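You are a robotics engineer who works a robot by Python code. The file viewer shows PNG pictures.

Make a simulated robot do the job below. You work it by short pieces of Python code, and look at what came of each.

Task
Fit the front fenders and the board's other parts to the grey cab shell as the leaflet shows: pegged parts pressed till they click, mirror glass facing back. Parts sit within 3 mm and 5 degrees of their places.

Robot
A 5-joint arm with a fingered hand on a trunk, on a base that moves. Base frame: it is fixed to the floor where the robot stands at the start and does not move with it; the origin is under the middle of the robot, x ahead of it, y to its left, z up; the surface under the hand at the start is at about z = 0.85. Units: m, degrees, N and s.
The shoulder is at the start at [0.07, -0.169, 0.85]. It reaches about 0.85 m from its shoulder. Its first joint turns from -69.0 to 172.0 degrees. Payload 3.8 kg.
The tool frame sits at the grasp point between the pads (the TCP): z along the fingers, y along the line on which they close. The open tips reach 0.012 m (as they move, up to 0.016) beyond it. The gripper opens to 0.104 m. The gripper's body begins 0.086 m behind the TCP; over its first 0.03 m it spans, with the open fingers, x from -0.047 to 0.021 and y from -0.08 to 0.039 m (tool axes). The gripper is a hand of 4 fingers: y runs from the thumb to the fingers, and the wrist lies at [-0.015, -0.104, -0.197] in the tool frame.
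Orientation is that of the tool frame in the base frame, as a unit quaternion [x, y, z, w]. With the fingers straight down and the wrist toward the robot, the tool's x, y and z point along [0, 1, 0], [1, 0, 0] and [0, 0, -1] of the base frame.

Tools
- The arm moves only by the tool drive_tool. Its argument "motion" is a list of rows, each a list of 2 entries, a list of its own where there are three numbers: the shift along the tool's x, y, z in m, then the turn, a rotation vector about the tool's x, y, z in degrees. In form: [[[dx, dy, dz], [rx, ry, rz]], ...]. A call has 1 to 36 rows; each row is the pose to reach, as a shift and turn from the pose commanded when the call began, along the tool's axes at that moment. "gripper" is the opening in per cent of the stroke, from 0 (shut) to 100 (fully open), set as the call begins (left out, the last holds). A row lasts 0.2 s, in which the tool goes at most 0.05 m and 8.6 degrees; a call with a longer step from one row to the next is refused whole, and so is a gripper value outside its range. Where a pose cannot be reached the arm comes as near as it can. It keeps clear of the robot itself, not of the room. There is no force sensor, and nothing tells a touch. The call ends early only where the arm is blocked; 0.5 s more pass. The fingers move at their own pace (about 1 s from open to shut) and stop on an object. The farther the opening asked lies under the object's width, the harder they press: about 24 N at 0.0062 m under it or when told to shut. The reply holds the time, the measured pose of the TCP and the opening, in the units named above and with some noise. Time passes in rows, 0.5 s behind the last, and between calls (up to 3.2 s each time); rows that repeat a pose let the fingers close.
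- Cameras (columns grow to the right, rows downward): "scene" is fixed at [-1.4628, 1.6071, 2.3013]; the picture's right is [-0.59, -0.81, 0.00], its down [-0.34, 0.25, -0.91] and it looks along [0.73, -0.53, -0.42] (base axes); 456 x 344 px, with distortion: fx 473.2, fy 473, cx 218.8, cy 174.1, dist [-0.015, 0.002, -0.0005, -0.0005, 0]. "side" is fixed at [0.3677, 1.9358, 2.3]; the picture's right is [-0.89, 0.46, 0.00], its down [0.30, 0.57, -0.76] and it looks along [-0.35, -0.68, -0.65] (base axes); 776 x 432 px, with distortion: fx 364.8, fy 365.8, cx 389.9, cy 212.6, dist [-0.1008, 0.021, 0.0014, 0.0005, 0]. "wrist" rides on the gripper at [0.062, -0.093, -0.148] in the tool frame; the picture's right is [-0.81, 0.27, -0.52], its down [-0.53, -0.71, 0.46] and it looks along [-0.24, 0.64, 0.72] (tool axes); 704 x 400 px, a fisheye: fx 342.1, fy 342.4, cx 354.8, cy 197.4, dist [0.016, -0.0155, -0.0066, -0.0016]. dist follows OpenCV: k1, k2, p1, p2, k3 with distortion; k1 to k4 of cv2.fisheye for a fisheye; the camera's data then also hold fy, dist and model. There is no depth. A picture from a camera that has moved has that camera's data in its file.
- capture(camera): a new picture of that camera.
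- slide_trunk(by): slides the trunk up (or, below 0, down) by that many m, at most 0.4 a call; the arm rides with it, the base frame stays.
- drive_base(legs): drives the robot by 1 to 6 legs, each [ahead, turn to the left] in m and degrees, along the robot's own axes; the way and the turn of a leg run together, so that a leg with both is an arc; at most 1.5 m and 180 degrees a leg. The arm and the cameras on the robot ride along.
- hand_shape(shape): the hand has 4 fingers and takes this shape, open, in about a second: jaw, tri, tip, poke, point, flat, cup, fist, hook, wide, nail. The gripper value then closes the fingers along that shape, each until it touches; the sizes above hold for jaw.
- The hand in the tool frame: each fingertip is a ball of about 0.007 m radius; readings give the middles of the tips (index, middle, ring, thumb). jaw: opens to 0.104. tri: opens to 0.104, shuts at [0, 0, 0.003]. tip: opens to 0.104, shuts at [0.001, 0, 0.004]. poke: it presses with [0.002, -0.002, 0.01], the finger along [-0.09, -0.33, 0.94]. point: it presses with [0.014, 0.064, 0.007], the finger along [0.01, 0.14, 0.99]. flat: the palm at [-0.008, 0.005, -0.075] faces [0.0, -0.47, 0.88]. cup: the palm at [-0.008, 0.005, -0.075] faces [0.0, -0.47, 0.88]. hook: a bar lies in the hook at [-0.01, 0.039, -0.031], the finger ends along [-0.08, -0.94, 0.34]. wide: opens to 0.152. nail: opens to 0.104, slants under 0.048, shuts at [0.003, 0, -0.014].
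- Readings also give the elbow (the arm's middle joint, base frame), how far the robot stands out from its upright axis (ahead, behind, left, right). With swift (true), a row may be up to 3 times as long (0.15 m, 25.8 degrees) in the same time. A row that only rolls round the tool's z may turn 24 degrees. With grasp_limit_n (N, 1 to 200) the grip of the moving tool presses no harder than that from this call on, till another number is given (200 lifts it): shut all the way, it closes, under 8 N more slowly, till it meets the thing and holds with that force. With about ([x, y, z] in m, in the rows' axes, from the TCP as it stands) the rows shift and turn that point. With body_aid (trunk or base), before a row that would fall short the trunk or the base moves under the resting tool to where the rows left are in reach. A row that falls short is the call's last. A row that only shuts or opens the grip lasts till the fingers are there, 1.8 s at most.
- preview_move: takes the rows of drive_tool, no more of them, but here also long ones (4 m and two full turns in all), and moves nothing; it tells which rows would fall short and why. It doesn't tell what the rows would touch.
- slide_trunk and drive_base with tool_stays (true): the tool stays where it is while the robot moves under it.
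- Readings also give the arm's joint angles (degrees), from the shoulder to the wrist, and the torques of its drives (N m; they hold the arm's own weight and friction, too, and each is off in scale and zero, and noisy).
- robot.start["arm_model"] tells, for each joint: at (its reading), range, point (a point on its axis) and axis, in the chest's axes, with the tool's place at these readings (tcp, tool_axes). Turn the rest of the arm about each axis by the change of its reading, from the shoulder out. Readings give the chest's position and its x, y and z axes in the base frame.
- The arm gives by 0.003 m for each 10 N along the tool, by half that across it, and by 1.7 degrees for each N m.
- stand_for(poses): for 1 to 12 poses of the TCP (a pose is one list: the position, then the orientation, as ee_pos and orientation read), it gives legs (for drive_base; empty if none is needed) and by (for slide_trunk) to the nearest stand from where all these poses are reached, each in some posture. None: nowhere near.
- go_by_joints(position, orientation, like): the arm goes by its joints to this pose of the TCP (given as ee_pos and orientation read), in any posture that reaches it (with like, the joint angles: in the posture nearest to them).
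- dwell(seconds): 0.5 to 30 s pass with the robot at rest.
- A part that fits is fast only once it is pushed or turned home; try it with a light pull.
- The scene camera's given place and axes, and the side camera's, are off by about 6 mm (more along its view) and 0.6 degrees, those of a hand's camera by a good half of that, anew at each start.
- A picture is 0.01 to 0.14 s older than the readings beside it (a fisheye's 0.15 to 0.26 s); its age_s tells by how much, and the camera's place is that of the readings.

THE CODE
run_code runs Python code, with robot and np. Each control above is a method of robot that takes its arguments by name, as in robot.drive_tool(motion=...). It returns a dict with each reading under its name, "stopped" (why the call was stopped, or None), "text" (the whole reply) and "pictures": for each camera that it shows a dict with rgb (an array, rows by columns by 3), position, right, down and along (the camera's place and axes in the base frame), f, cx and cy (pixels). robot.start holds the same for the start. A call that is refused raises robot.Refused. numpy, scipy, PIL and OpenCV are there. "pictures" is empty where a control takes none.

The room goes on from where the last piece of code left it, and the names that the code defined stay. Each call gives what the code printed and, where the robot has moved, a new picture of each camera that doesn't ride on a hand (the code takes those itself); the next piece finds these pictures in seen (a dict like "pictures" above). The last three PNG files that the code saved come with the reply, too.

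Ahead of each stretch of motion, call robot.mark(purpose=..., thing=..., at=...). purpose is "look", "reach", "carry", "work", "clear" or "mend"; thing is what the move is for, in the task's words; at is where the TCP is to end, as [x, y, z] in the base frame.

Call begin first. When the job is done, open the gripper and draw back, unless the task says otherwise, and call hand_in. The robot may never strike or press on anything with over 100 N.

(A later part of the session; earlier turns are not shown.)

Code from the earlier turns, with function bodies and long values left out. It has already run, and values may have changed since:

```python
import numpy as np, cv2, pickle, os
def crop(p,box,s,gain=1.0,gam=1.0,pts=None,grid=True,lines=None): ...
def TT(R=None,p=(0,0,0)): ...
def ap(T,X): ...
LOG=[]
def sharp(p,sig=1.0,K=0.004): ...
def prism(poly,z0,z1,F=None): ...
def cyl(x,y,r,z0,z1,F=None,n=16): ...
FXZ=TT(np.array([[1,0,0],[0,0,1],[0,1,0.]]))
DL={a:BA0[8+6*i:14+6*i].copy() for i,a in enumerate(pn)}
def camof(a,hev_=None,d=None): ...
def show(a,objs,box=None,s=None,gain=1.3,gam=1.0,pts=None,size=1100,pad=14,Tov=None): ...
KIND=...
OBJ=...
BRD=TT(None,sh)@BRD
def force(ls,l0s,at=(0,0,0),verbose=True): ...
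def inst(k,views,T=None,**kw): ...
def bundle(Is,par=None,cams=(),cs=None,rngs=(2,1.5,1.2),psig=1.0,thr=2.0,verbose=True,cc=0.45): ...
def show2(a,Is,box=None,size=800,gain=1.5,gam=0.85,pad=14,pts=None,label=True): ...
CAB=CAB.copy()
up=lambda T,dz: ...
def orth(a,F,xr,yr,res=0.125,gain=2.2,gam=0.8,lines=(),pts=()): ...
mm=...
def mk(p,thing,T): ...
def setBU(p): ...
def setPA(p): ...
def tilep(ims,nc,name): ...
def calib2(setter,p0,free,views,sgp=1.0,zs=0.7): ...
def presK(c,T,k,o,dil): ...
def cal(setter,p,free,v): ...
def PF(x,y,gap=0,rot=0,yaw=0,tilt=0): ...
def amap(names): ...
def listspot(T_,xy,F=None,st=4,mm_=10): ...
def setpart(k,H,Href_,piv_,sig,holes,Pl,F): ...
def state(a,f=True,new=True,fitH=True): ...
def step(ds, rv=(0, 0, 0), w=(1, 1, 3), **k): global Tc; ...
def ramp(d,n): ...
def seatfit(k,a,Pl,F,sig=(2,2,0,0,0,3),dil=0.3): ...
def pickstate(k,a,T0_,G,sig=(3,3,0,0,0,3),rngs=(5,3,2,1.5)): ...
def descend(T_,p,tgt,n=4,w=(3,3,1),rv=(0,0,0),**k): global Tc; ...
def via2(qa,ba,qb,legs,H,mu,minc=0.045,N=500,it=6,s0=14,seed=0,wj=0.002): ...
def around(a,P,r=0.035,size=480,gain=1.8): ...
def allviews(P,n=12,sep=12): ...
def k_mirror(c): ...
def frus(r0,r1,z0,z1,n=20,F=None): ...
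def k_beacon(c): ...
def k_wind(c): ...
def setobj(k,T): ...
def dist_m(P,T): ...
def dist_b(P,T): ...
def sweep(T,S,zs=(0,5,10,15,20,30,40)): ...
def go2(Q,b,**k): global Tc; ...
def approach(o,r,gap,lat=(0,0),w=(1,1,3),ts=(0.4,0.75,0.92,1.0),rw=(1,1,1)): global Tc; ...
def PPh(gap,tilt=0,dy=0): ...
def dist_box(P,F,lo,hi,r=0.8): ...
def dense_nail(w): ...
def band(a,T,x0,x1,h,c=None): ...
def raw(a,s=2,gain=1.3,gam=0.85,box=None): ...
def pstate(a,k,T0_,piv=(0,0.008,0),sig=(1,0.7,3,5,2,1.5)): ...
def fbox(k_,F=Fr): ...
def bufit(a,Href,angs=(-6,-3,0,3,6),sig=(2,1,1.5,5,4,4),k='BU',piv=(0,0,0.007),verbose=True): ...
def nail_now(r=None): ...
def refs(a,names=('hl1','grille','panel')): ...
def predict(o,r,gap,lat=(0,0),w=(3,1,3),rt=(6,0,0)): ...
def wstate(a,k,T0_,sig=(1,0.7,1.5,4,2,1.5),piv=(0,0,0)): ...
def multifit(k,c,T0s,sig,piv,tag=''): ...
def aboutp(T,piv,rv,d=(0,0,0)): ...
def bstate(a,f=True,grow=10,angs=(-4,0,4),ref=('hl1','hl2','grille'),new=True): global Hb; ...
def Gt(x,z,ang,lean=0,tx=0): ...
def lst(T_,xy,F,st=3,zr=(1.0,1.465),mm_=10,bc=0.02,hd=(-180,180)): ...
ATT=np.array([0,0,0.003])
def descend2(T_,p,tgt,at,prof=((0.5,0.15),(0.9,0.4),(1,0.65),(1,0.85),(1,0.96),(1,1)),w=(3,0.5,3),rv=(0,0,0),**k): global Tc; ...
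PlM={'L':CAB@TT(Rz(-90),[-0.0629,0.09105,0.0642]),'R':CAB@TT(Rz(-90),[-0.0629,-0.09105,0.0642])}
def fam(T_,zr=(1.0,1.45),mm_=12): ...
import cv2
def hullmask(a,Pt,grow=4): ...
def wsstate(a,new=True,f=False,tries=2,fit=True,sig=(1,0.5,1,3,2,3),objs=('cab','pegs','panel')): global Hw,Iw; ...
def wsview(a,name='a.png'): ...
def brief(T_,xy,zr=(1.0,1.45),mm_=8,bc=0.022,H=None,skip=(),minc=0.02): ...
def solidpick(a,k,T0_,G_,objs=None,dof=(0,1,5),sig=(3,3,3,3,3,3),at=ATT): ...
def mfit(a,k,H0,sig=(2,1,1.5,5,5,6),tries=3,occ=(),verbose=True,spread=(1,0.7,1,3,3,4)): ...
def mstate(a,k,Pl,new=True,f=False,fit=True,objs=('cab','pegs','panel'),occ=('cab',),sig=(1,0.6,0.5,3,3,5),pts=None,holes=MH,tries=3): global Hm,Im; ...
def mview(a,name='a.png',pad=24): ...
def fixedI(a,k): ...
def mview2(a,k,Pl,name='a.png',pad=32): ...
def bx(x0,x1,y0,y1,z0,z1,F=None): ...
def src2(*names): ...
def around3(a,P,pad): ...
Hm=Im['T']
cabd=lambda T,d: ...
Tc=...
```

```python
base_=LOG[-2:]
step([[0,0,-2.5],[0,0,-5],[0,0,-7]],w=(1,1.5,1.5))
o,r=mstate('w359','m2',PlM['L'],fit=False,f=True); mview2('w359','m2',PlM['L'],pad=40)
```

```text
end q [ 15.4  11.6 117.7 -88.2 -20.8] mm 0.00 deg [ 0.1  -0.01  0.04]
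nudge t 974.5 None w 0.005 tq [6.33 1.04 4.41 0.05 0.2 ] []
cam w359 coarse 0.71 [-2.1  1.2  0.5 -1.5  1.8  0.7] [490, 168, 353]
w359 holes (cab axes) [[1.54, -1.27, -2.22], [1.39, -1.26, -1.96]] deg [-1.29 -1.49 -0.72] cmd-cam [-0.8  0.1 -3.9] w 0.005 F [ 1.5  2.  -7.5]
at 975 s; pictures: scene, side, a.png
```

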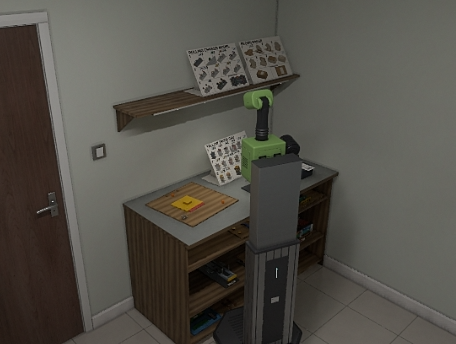

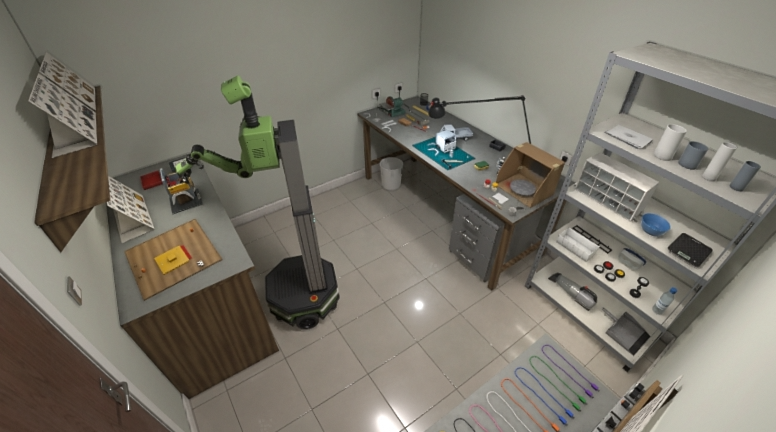

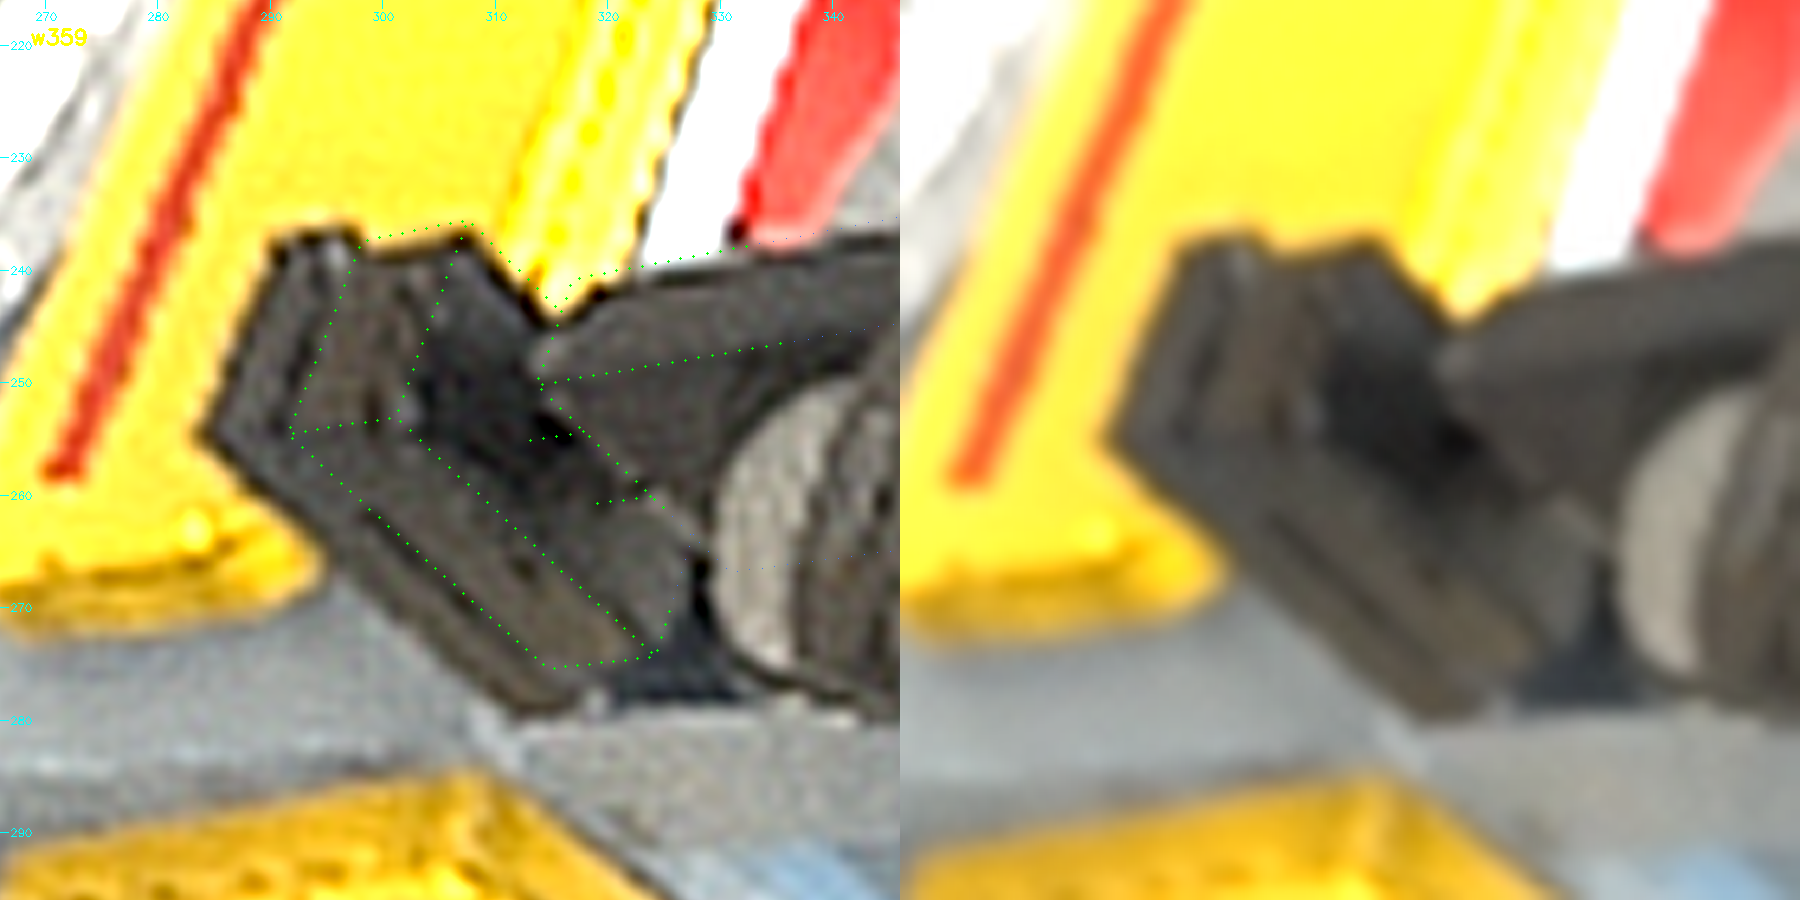

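```python
step([[0,0,-2],[0,0,-3.8],[0,0,-3.8]],w=(1,1.5,1.5))
print(force(LOG[-1:],base_,ATT,verbose=False).round(1))
step([[0,0,3.5],[0,0,7.5],[0,0,10.5],[0,0,12.5]],w=(1,1.5,1.5))
o,r=mstate('w360','m2',PlM['L'],fit=False,f=True); mview2('w360','m2',PlM['L'],pad=40)
```

```text
end q [ 15.   11.6 117.4 -87.5 -20.7] mm 0.00 deg [ 0.06 -0.01  0.02]
nudge t 975.7 None w 0.0051 tq [ 3.66  1.82  3.08 -0.76  0.24] []
[  0.3   1.2 -12.1]
end q [ 16.3  11.6 118.5 -89.8 -21. ] mm 0.00 deg [-0.18  0.02 -0.07]
nudge t 976.7 None w 0.0049 tq [12.69  3.31  8.92  1.49  0.05] []
cam w360 coarse 0.70 [-2.   0.7  0.1 -1.2  0.9 -0.7] [507, 172, 350]
w360 holes (cab axes) [[1.51, -2.12, -0.88], [1.33, -2.11, -0.63]] deg [-1.23 -1.07 -0.85] cmd-cam [-1.   1.   3.5] w 0.0048 F [ 1.5 -0.5  5.4]
at 977 s; pictures: scene, side, a.png
```

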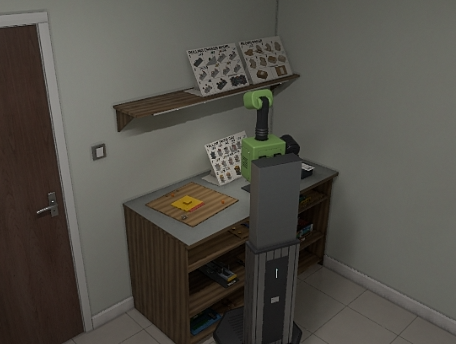

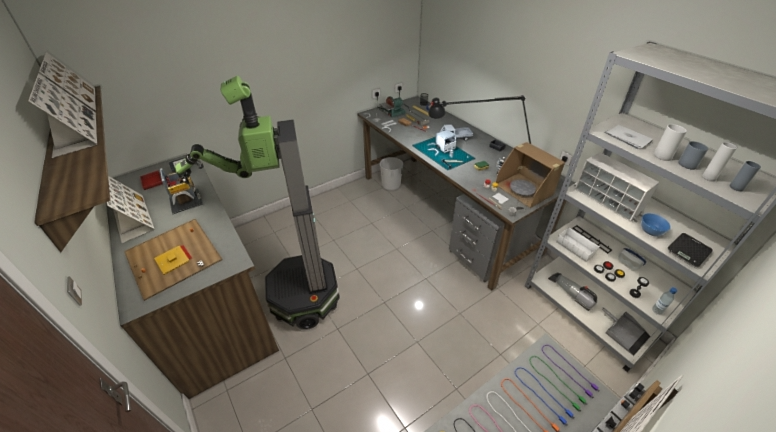

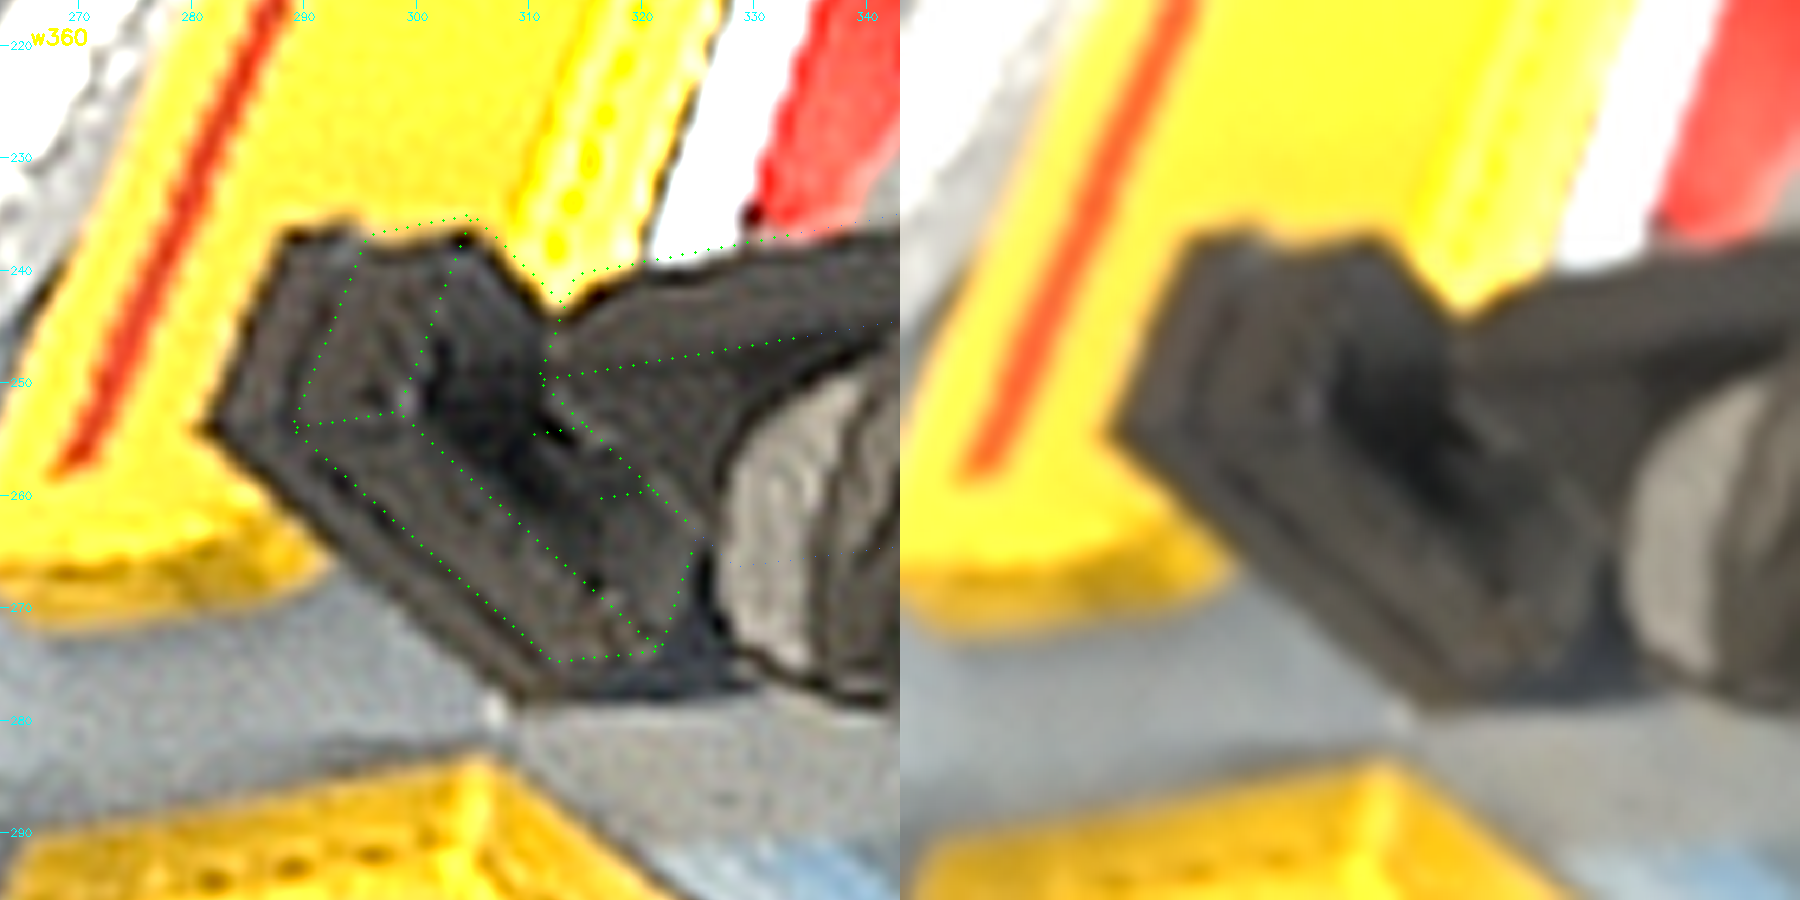

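```python
src2('roofK','k_beacon','inst','camfit2','look','tip_spheres'); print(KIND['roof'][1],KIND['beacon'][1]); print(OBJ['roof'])
TR=OBJ['roof']['T']; print(allviews(ap(TR,[0,0,0.01]),n=24,sep=10))
```

```text
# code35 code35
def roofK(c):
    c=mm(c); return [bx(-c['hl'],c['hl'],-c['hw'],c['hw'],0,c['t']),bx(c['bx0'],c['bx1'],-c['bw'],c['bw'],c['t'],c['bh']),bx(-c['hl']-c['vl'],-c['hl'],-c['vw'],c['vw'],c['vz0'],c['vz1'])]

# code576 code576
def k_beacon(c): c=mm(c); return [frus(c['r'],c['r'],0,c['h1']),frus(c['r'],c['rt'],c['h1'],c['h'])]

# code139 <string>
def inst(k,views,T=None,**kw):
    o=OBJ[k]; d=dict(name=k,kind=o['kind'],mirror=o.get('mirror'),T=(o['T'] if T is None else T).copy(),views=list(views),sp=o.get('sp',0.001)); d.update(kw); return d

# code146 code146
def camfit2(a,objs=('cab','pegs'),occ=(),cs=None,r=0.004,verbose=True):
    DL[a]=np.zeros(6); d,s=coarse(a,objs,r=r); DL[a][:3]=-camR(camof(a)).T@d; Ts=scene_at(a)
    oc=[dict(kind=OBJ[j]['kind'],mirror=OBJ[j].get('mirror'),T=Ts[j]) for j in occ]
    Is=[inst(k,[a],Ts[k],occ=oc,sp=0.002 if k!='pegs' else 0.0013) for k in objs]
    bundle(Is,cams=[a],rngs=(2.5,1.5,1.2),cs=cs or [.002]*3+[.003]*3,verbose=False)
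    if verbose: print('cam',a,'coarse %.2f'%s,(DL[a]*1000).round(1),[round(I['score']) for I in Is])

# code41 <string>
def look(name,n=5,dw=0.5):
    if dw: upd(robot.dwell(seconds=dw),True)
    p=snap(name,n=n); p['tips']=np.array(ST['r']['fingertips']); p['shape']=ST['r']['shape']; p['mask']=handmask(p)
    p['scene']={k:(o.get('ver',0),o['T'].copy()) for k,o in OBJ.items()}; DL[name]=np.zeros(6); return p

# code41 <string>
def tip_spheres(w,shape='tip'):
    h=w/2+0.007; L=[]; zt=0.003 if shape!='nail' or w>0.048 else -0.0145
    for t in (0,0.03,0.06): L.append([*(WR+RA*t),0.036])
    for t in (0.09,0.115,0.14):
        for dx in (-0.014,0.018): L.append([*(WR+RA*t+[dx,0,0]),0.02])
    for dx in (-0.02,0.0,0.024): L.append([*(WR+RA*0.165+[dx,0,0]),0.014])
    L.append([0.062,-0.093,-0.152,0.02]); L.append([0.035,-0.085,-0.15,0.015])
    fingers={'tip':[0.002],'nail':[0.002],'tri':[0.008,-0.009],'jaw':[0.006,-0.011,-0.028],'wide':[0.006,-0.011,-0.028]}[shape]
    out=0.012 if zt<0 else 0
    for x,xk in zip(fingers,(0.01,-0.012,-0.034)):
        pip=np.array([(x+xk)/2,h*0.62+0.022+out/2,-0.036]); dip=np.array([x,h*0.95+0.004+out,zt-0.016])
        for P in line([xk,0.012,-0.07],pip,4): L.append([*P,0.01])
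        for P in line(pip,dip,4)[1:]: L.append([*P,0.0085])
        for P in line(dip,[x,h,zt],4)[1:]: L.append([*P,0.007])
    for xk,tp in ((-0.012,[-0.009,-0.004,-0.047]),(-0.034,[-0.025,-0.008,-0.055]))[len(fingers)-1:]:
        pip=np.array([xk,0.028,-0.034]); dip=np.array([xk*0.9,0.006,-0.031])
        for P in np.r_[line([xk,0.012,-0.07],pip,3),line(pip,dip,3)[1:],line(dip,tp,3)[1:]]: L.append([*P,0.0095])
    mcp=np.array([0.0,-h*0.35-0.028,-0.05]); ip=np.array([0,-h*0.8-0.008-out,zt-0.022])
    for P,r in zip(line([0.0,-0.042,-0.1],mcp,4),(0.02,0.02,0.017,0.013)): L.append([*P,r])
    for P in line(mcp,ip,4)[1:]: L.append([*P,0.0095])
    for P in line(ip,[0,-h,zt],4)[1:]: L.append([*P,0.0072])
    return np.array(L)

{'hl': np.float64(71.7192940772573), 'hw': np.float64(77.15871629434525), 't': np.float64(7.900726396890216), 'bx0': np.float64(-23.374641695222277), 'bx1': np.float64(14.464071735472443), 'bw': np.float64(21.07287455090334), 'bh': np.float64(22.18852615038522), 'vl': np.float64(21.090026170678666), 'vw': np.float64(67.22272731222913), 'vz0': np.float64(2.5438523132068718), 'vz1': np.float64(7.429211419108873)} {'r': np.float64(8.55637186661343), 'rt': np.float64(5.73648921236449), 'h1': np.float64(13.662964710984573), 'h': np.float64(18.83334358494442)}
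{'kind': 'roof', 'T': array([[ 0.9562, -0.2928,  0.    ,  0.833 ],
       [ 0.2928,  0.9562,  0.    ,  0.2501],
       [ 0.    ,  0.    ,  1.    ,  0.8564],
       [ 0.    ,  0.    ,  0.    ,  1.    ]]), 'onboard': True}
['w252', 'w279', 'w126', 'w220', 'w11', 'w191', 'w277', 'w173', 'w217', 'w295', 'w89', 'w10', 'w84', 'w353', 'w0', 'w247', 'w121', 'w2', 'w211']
at 977 s; pictures: none, as the robot has not moved
```

```python
vs=['w252','w279','w126','w220','w191','w277','w295','w217']
print([(a,round(float(np.linalg.norm(camof(a)['position']-TR[:3,3])),3)) for a in vs])
tilep([show(a,['roof'],size=480,pad=12) for a in vs],4,'a.png')
```

```text
[('w252', 0.159), ('w279', 0.3), ('w126', 0.307), ('w220', 0.31), ('w191', 0.319), ('w277', 0.334), ('w295', 0.442), ('w217', 0.367)]
at 977 s; pictures: a.png
```

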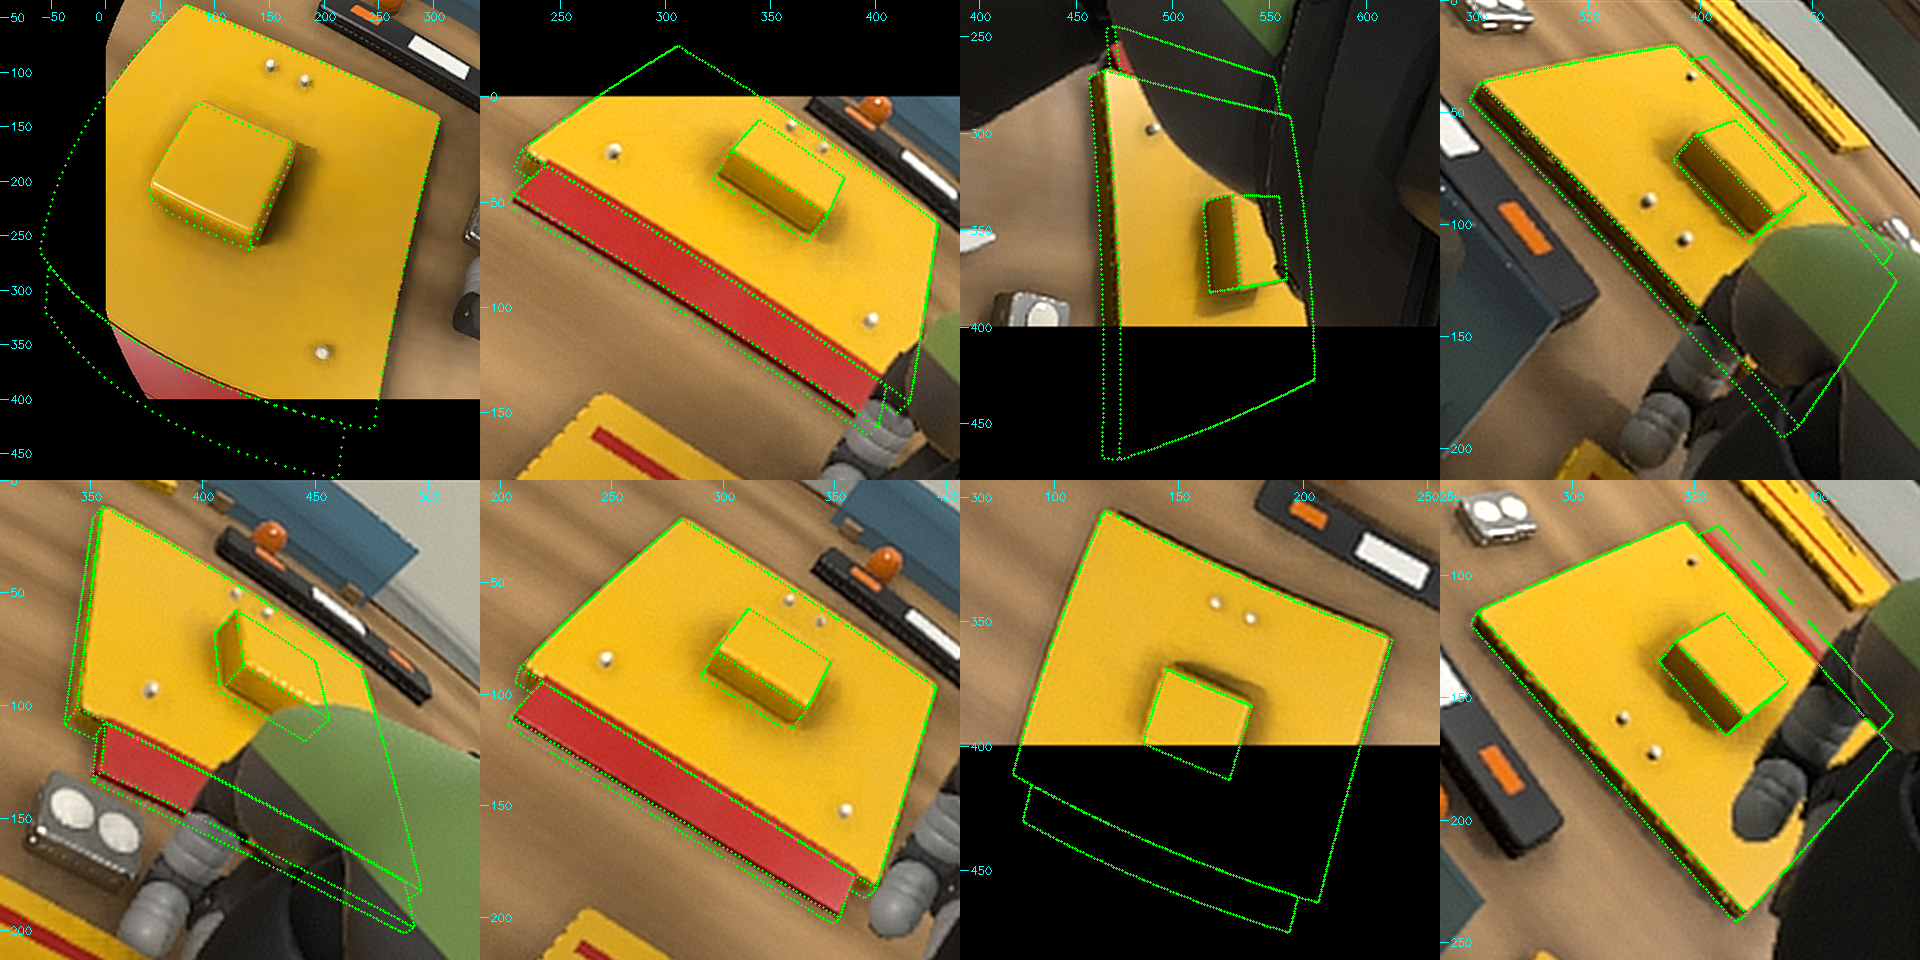

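```python
Ft=TR@TT(None,[0,0,0.0079+0.003])
vs=['w252','w279','w277','w217','w348','w349']
tilep([orth(a,Ft,(-100,80),(-85,85),res=0.3,gain=1.1,gam=1) for a in vs],3,'a.png')
src2('pegsK'); src2('bundle')
```

```text
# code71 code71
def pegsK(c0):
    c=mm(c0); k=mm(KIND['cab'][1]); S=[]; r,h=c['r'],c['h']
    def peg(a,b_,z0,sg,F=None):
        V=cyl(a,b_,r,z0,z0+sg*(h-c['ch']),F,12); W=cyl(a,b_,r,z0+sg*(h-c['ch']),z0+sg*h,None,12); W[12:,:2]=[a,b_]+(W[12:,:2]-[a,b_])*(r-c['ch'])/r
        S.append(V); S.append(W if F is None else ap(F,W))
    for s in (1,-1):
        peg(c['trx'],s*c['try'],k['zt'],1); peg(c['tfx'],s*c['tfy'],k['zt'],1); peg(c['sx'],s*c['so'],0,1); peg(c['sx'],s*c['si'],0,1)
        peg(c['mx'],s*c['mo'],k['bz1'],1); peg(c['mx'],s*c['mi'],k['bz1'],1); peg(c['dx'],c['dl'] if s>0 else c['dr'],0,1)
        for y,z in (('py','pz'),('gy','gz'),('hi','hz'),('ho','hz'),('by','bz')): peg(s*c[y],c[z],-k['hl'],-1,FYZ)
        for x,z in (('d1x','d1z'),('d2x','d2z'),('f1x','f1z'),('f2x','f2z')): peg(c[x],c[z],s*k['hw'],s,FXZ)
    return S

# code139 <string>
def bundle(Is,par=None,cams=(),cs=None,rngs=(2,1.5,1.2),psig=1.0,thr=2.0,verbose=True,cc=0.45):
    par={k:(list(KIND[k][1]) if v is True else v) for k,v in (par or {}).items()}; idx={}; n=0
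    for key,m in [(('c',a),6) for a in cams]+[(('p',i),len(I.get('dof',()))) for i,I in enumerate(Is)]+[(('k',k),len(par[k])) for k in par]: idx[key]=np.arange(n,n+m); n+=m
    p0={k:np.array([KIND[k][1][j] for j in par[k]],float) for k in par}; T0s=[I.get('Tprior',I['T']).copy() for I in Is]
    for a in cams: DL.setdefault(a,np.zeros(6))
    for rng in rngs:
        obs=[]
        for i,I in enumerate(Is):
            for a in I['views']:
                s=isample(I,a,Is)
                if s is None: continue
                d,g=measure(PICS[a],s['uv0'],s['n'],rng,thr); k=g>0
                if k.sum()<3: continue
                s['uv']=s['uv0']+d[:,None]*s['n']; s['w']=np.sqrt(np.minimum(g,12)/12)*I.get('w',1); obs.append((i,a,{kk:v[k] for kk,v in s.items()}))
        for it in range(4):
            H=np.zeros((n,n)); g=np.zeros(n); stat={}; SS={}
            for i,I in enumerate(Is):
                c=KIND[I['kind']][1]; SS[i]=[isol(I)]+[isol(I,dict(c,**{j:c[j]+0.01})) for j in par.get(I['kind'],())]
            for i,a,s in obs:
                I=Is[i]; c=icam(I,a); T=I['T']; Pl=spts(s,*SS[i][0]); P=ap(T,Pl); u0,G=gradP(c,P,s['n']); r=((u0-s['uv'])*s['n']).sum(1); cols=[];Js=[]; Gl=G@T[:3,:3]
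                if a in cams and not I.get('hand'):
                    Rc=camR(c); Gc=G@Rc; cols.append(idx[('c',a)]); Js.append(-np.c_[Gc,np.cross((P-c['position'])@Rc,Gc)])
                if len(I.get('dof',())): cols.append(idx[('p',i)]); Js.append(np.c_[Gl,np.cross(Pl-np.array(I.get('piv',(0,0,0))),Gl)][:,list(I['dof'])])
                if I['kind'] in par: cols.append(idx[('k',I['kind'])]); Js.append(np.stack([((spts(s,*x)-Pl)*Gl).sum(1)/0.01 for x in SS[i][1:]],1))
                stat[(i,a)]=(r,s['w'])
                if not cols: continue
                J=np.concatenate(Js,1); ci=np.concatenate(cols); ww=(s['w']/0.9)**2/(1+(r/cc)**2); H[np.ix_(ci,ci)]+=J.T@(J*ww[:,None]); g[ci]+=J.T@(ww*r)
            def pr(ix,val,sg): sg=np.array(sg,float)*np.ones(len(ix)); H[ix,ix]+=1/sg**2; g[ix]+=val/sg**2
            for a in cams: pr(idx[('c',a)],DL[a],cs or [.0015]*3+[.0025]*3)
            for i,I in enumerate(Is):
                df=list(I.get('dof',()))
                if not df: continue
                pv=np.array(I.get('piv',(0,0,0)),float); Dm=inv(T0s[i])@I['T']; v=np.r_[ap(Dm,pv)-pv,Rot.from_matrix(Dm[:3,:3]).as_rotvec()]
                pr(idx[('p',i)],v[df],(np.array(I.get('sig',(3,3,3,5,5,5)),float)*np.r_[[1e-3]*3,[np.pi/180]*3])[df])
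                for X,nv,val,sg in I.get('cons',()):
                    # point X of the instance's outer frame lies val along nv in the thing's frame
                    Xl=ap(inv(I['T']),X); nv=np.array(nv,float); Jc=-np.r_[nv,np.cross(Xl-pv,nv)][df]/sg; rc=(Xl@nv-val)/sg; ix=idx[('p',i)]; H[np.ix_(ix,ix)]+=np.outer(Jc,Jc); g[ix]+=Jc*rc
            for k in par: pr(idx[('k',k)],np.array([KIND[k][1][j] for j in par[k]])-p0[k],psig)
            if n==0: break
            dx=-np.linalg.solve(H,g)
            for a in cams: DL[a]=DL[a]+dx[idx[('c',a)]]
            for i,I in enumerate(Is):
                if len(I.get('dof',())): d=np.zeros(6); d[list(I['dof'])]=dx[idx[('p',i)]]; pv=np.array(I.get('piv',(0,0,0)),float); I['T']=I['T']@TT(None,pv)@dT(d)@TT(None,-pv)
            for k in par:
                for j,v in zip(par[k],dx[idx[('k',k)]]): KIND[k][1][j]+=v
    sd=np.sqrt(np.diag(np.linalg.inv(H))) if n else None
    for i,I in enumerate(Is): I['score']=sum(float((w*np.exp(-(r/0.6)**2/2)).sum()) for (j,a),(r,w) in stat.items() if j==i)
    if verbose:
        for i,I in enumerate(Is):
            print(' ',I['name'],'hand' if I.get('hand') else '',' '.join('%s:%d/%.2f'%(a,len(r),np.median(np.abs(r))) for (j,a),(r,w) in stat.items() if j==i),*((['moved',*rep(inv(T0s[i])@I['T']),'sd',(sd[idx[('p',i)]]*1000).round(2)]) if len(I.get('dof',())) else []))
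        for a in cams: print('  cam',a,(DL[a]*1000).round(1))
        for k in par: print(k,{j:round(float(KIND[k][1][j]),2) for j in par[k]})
at 977 s; pictures: a.png
```

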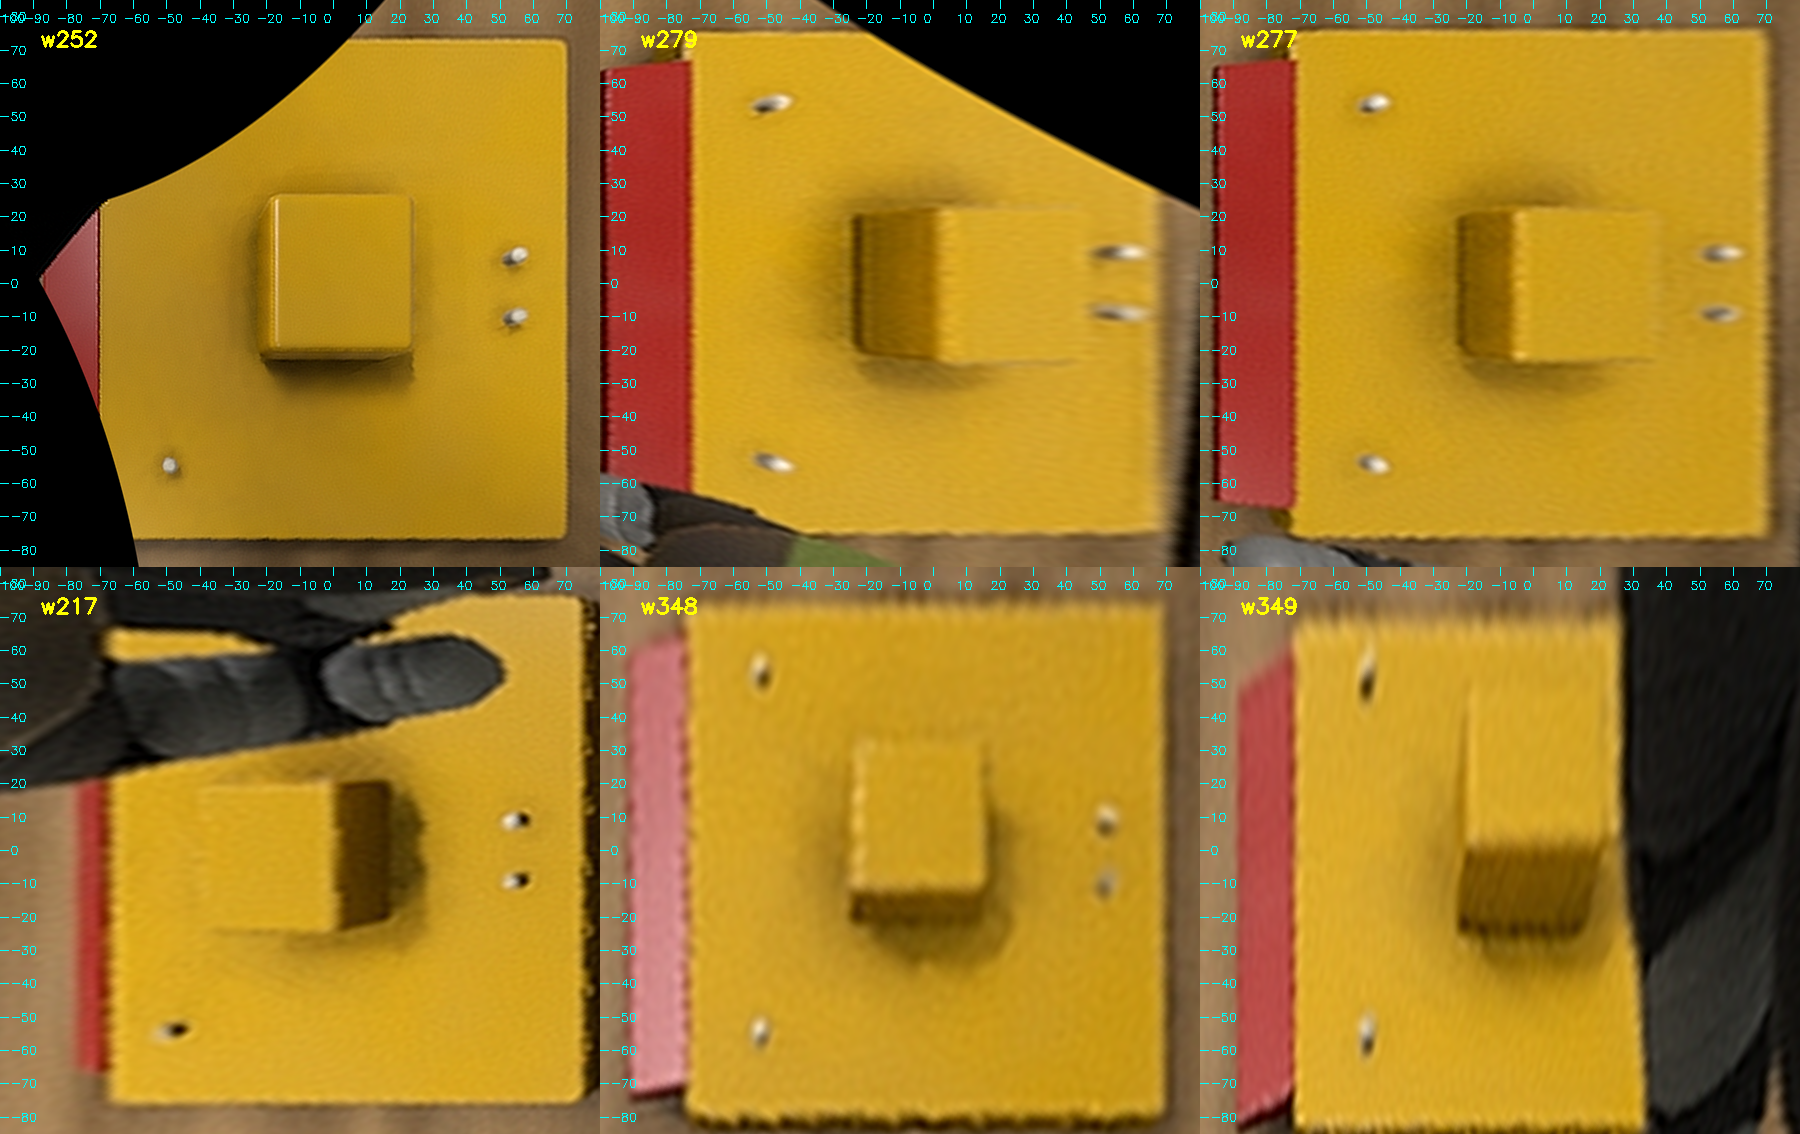

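```python
def roofK2(c):
    c=mm(c); S=[bx(-c['hl'],c['hl'],-c['hw'],c['hw'],0,c['t']),bx(c['bx0'],c['bx1'],-c['bw'],c['bw'],c['t'],c['bh'])]
    x0,x1=-c['hl'],-c['hl']-c['vl']
    S.append(prism([(x1,c['vz0']),(x0,c['va']-c['vt']),(x0,c['va']),(x1,c['vz0']+c['vt'])],-c['vw'],c['vw'],FXZ))
    for x,y in ((c['px'],c['py']),(c['px'],-c['py']),(c['qx'],c['qy']),(c['qx'],-c['qy'])): S.append(cyl(x,y,c['r'],c['t'],c['t']+c['ph'],None,12))
    return S
oldroof=(KIND['roof'][0],dict(KIND['roof'][1]))
pr_=dict(KIND['roof'][1]); pr_.pop('vz1'); pr_.update(vl=19.5,vz0=0.3,vt=3.0,va=7.0,px=-49.5,py=54.0,qx=54.3,qy=9.1,r=2.05,ph=4.2)
KIND['roof']=(roofK2,pr_) if isinstance(KIND['roof'],tuple) else [roofK2,pr_]
vsR=['w252','w279','w126','w220','w191','w277','w295','w217','w173','w348','w349','w89','w84','w247','w121','w11','w10']
DLs={a:DL.get(a,np.zeros(6)).copy() for a in vsR}
IR=inst('roof',vsR,TR,dof=(),sp=0.002)
bundle([IR],cams=vsR,rngs=(3,2),verbose=False,cs=[.002]*3+[.003]*3)
bundle([IR],cams=vsR,par={'roof':['hl','hw','t','bx0','bx1','bw','bh','vl','vw','vz0','vt','va','px','py','qx','qy']},rngs=(2,1.5,1.2,1.2),psig=1.5,cs=[.002]*3+[.003]*3)
tilep([show2(a,[IR],size=640,pad=10,gain=1.2) for a in ['w252','w279','w277','w217','w220','w349']],3,'a.png')
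```

```text
roof  w252:347/0.25 w279:352/0.30 w126:155/0.26 w220:472/0.18 w191:409/0.30 w277:642/0.13 w295:265/0.10 w217:497/0.16 w173:347/0.23 w348:761/0.26 w349:618/0.15 w89:527/0.24 w84:712/0.18 w247:498/0.22 w121:743/0.19 w11:666/0.22 w10:687/0.22
  cam w252 [-0.3  1.2  0.2  3.1 -2.5  0.2]
  cam w279 [ 0.4 -1.5 -0.4 -7.8 -2.   0.1]
  cam w126 [ 0.6  0.1  0.3 -0.4 -0.3 -0.6]
  cam w220 [-0.   1.8 -0.9 -0.1 -0.4  1. ]
  cam w191 [-1.4  1.9 -1.5  0.4 -0.4  2.9]
  cam w277 [-1.4  2.4 -0.8  0.4  0.5  1.1]
  cam w295 [ 1.2  0.5 -1.3 -1.   0.1 -0.3]
  cam w217 [-0.8  0.3  0.1  0.5  3.1  0.4]
  cam w173 [ 0.8  0.4 -0.4 -0.9  0.6 -0.8]
  cam w348 [ 1.4  0.7  0.7 -0.9 -1.1 -0.9]
  cam w349 [ 0.4 -0.1  0.7  1.3 -1.2  0.6]
  cam w89 [-1.5 -0.9 -0.  -2.6 -2.   0.3]
  cam w84 [-1.6  0.2  0.4  0.5 -0.3  0. ]
  cam w247 [ 0.3  1.9  0.3  0.1 -1.  -1.7]
  cam w121 [ 0.3 -1.2  1.2 -0.2 -0.5 -0.2]
  cam w11 [-0.2 -1.1 -0.4 -1.1  0.3 -1.8]
  cam w10 [-0.1 -2.6 -1.5 -2.6 -1.1 -0.1]
roof {'hl': 71.82, 'hw': 76.98, 't': 7.59, 'bx0': -23.37, 'bx1': 14.5, 'bw': 20.94, 'bh': 22.01, 'vl': 18.57, 'vw': 67.79, 'vz0': -0.19, 'vt': 2.82, 'va': 7.87, 'px': -50.54, 'py': 54.02, 'qx': 53.57, 'qy': 9.02}
at 977 s; pictures: a.png
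```

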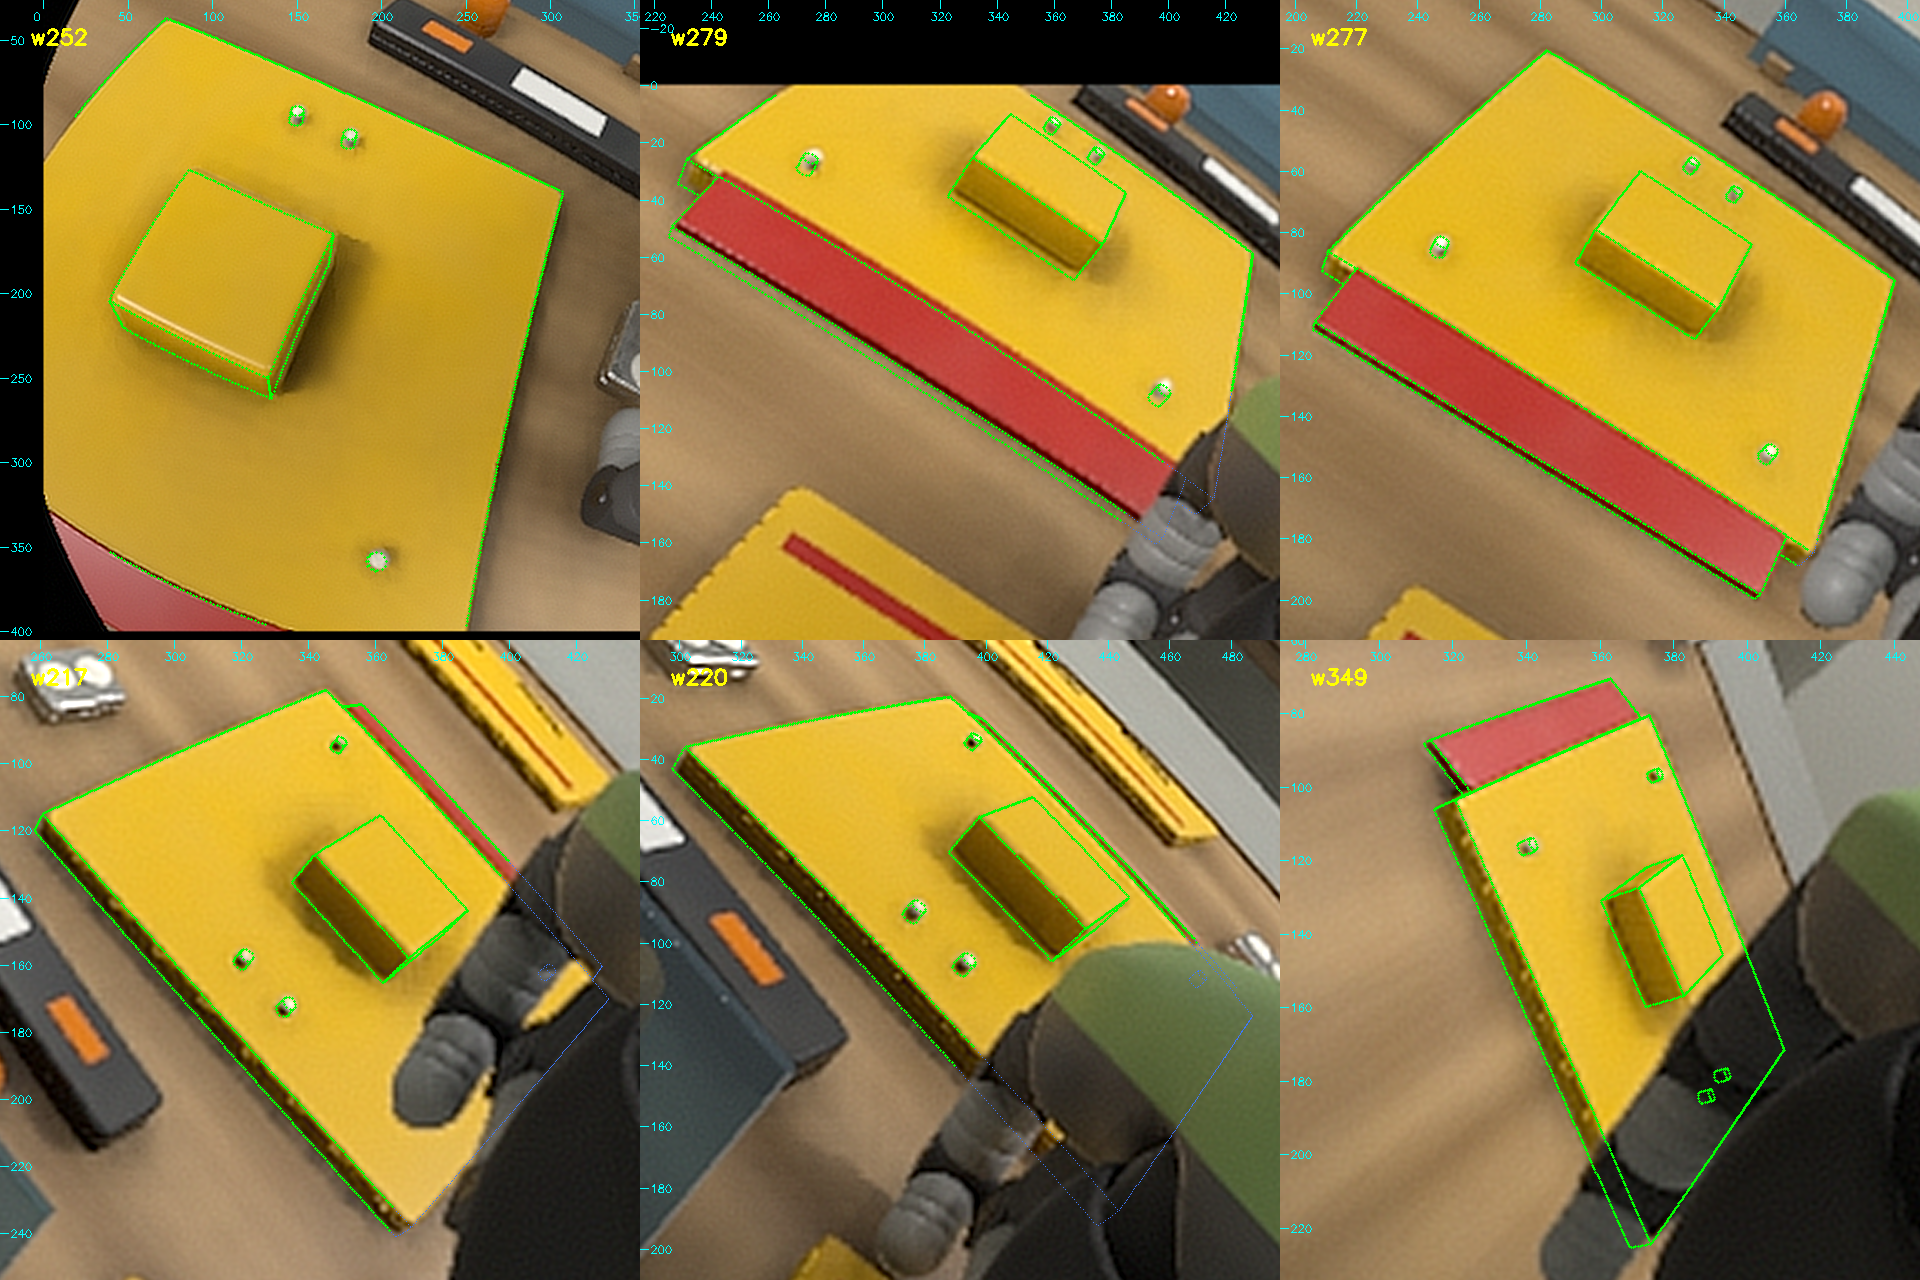

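```python
Ph=ap(BRD,[0.107,0.402,0.008]); print(Ph)
vh=allviews(Ph,n=12,sep=12); print([(a,round(float(np.linalg.norm(camof(a)['position']-Ph)),3)) for a in vh])
def cropat(a,P,mm_=32,size=480,gain=1.2):
    c=camof(a); d=np.linalg.norm(c['position']-P); pad=int(mm_/1000/d*342)+1; b_=around3(a,P,pad)
    im=crop(sharp(c),b_,(size+0.01)/(b_[2]-b_[0]),gain,0.9); cv2.putText(im,a,(30,40),0,0.7,(255,255,0),2); return im
tilep([cropat(a,Ph) for a in vh],4,'a.png')
```

```text
[0.6851 0.3575 0.8646]
[('w240', 0.168), ('w52', 0.203), ('w51', 0.277), ('w277', 0.287), ('w12', 0.318), ('w353', 0.388), ('w11', 0.398), ('w85', 0.477), ('w150', 0.532), ('w10', 0.563), ('w121', 0.764), ('w209', 0.878)]
at 977 s; pictures: a.png
```

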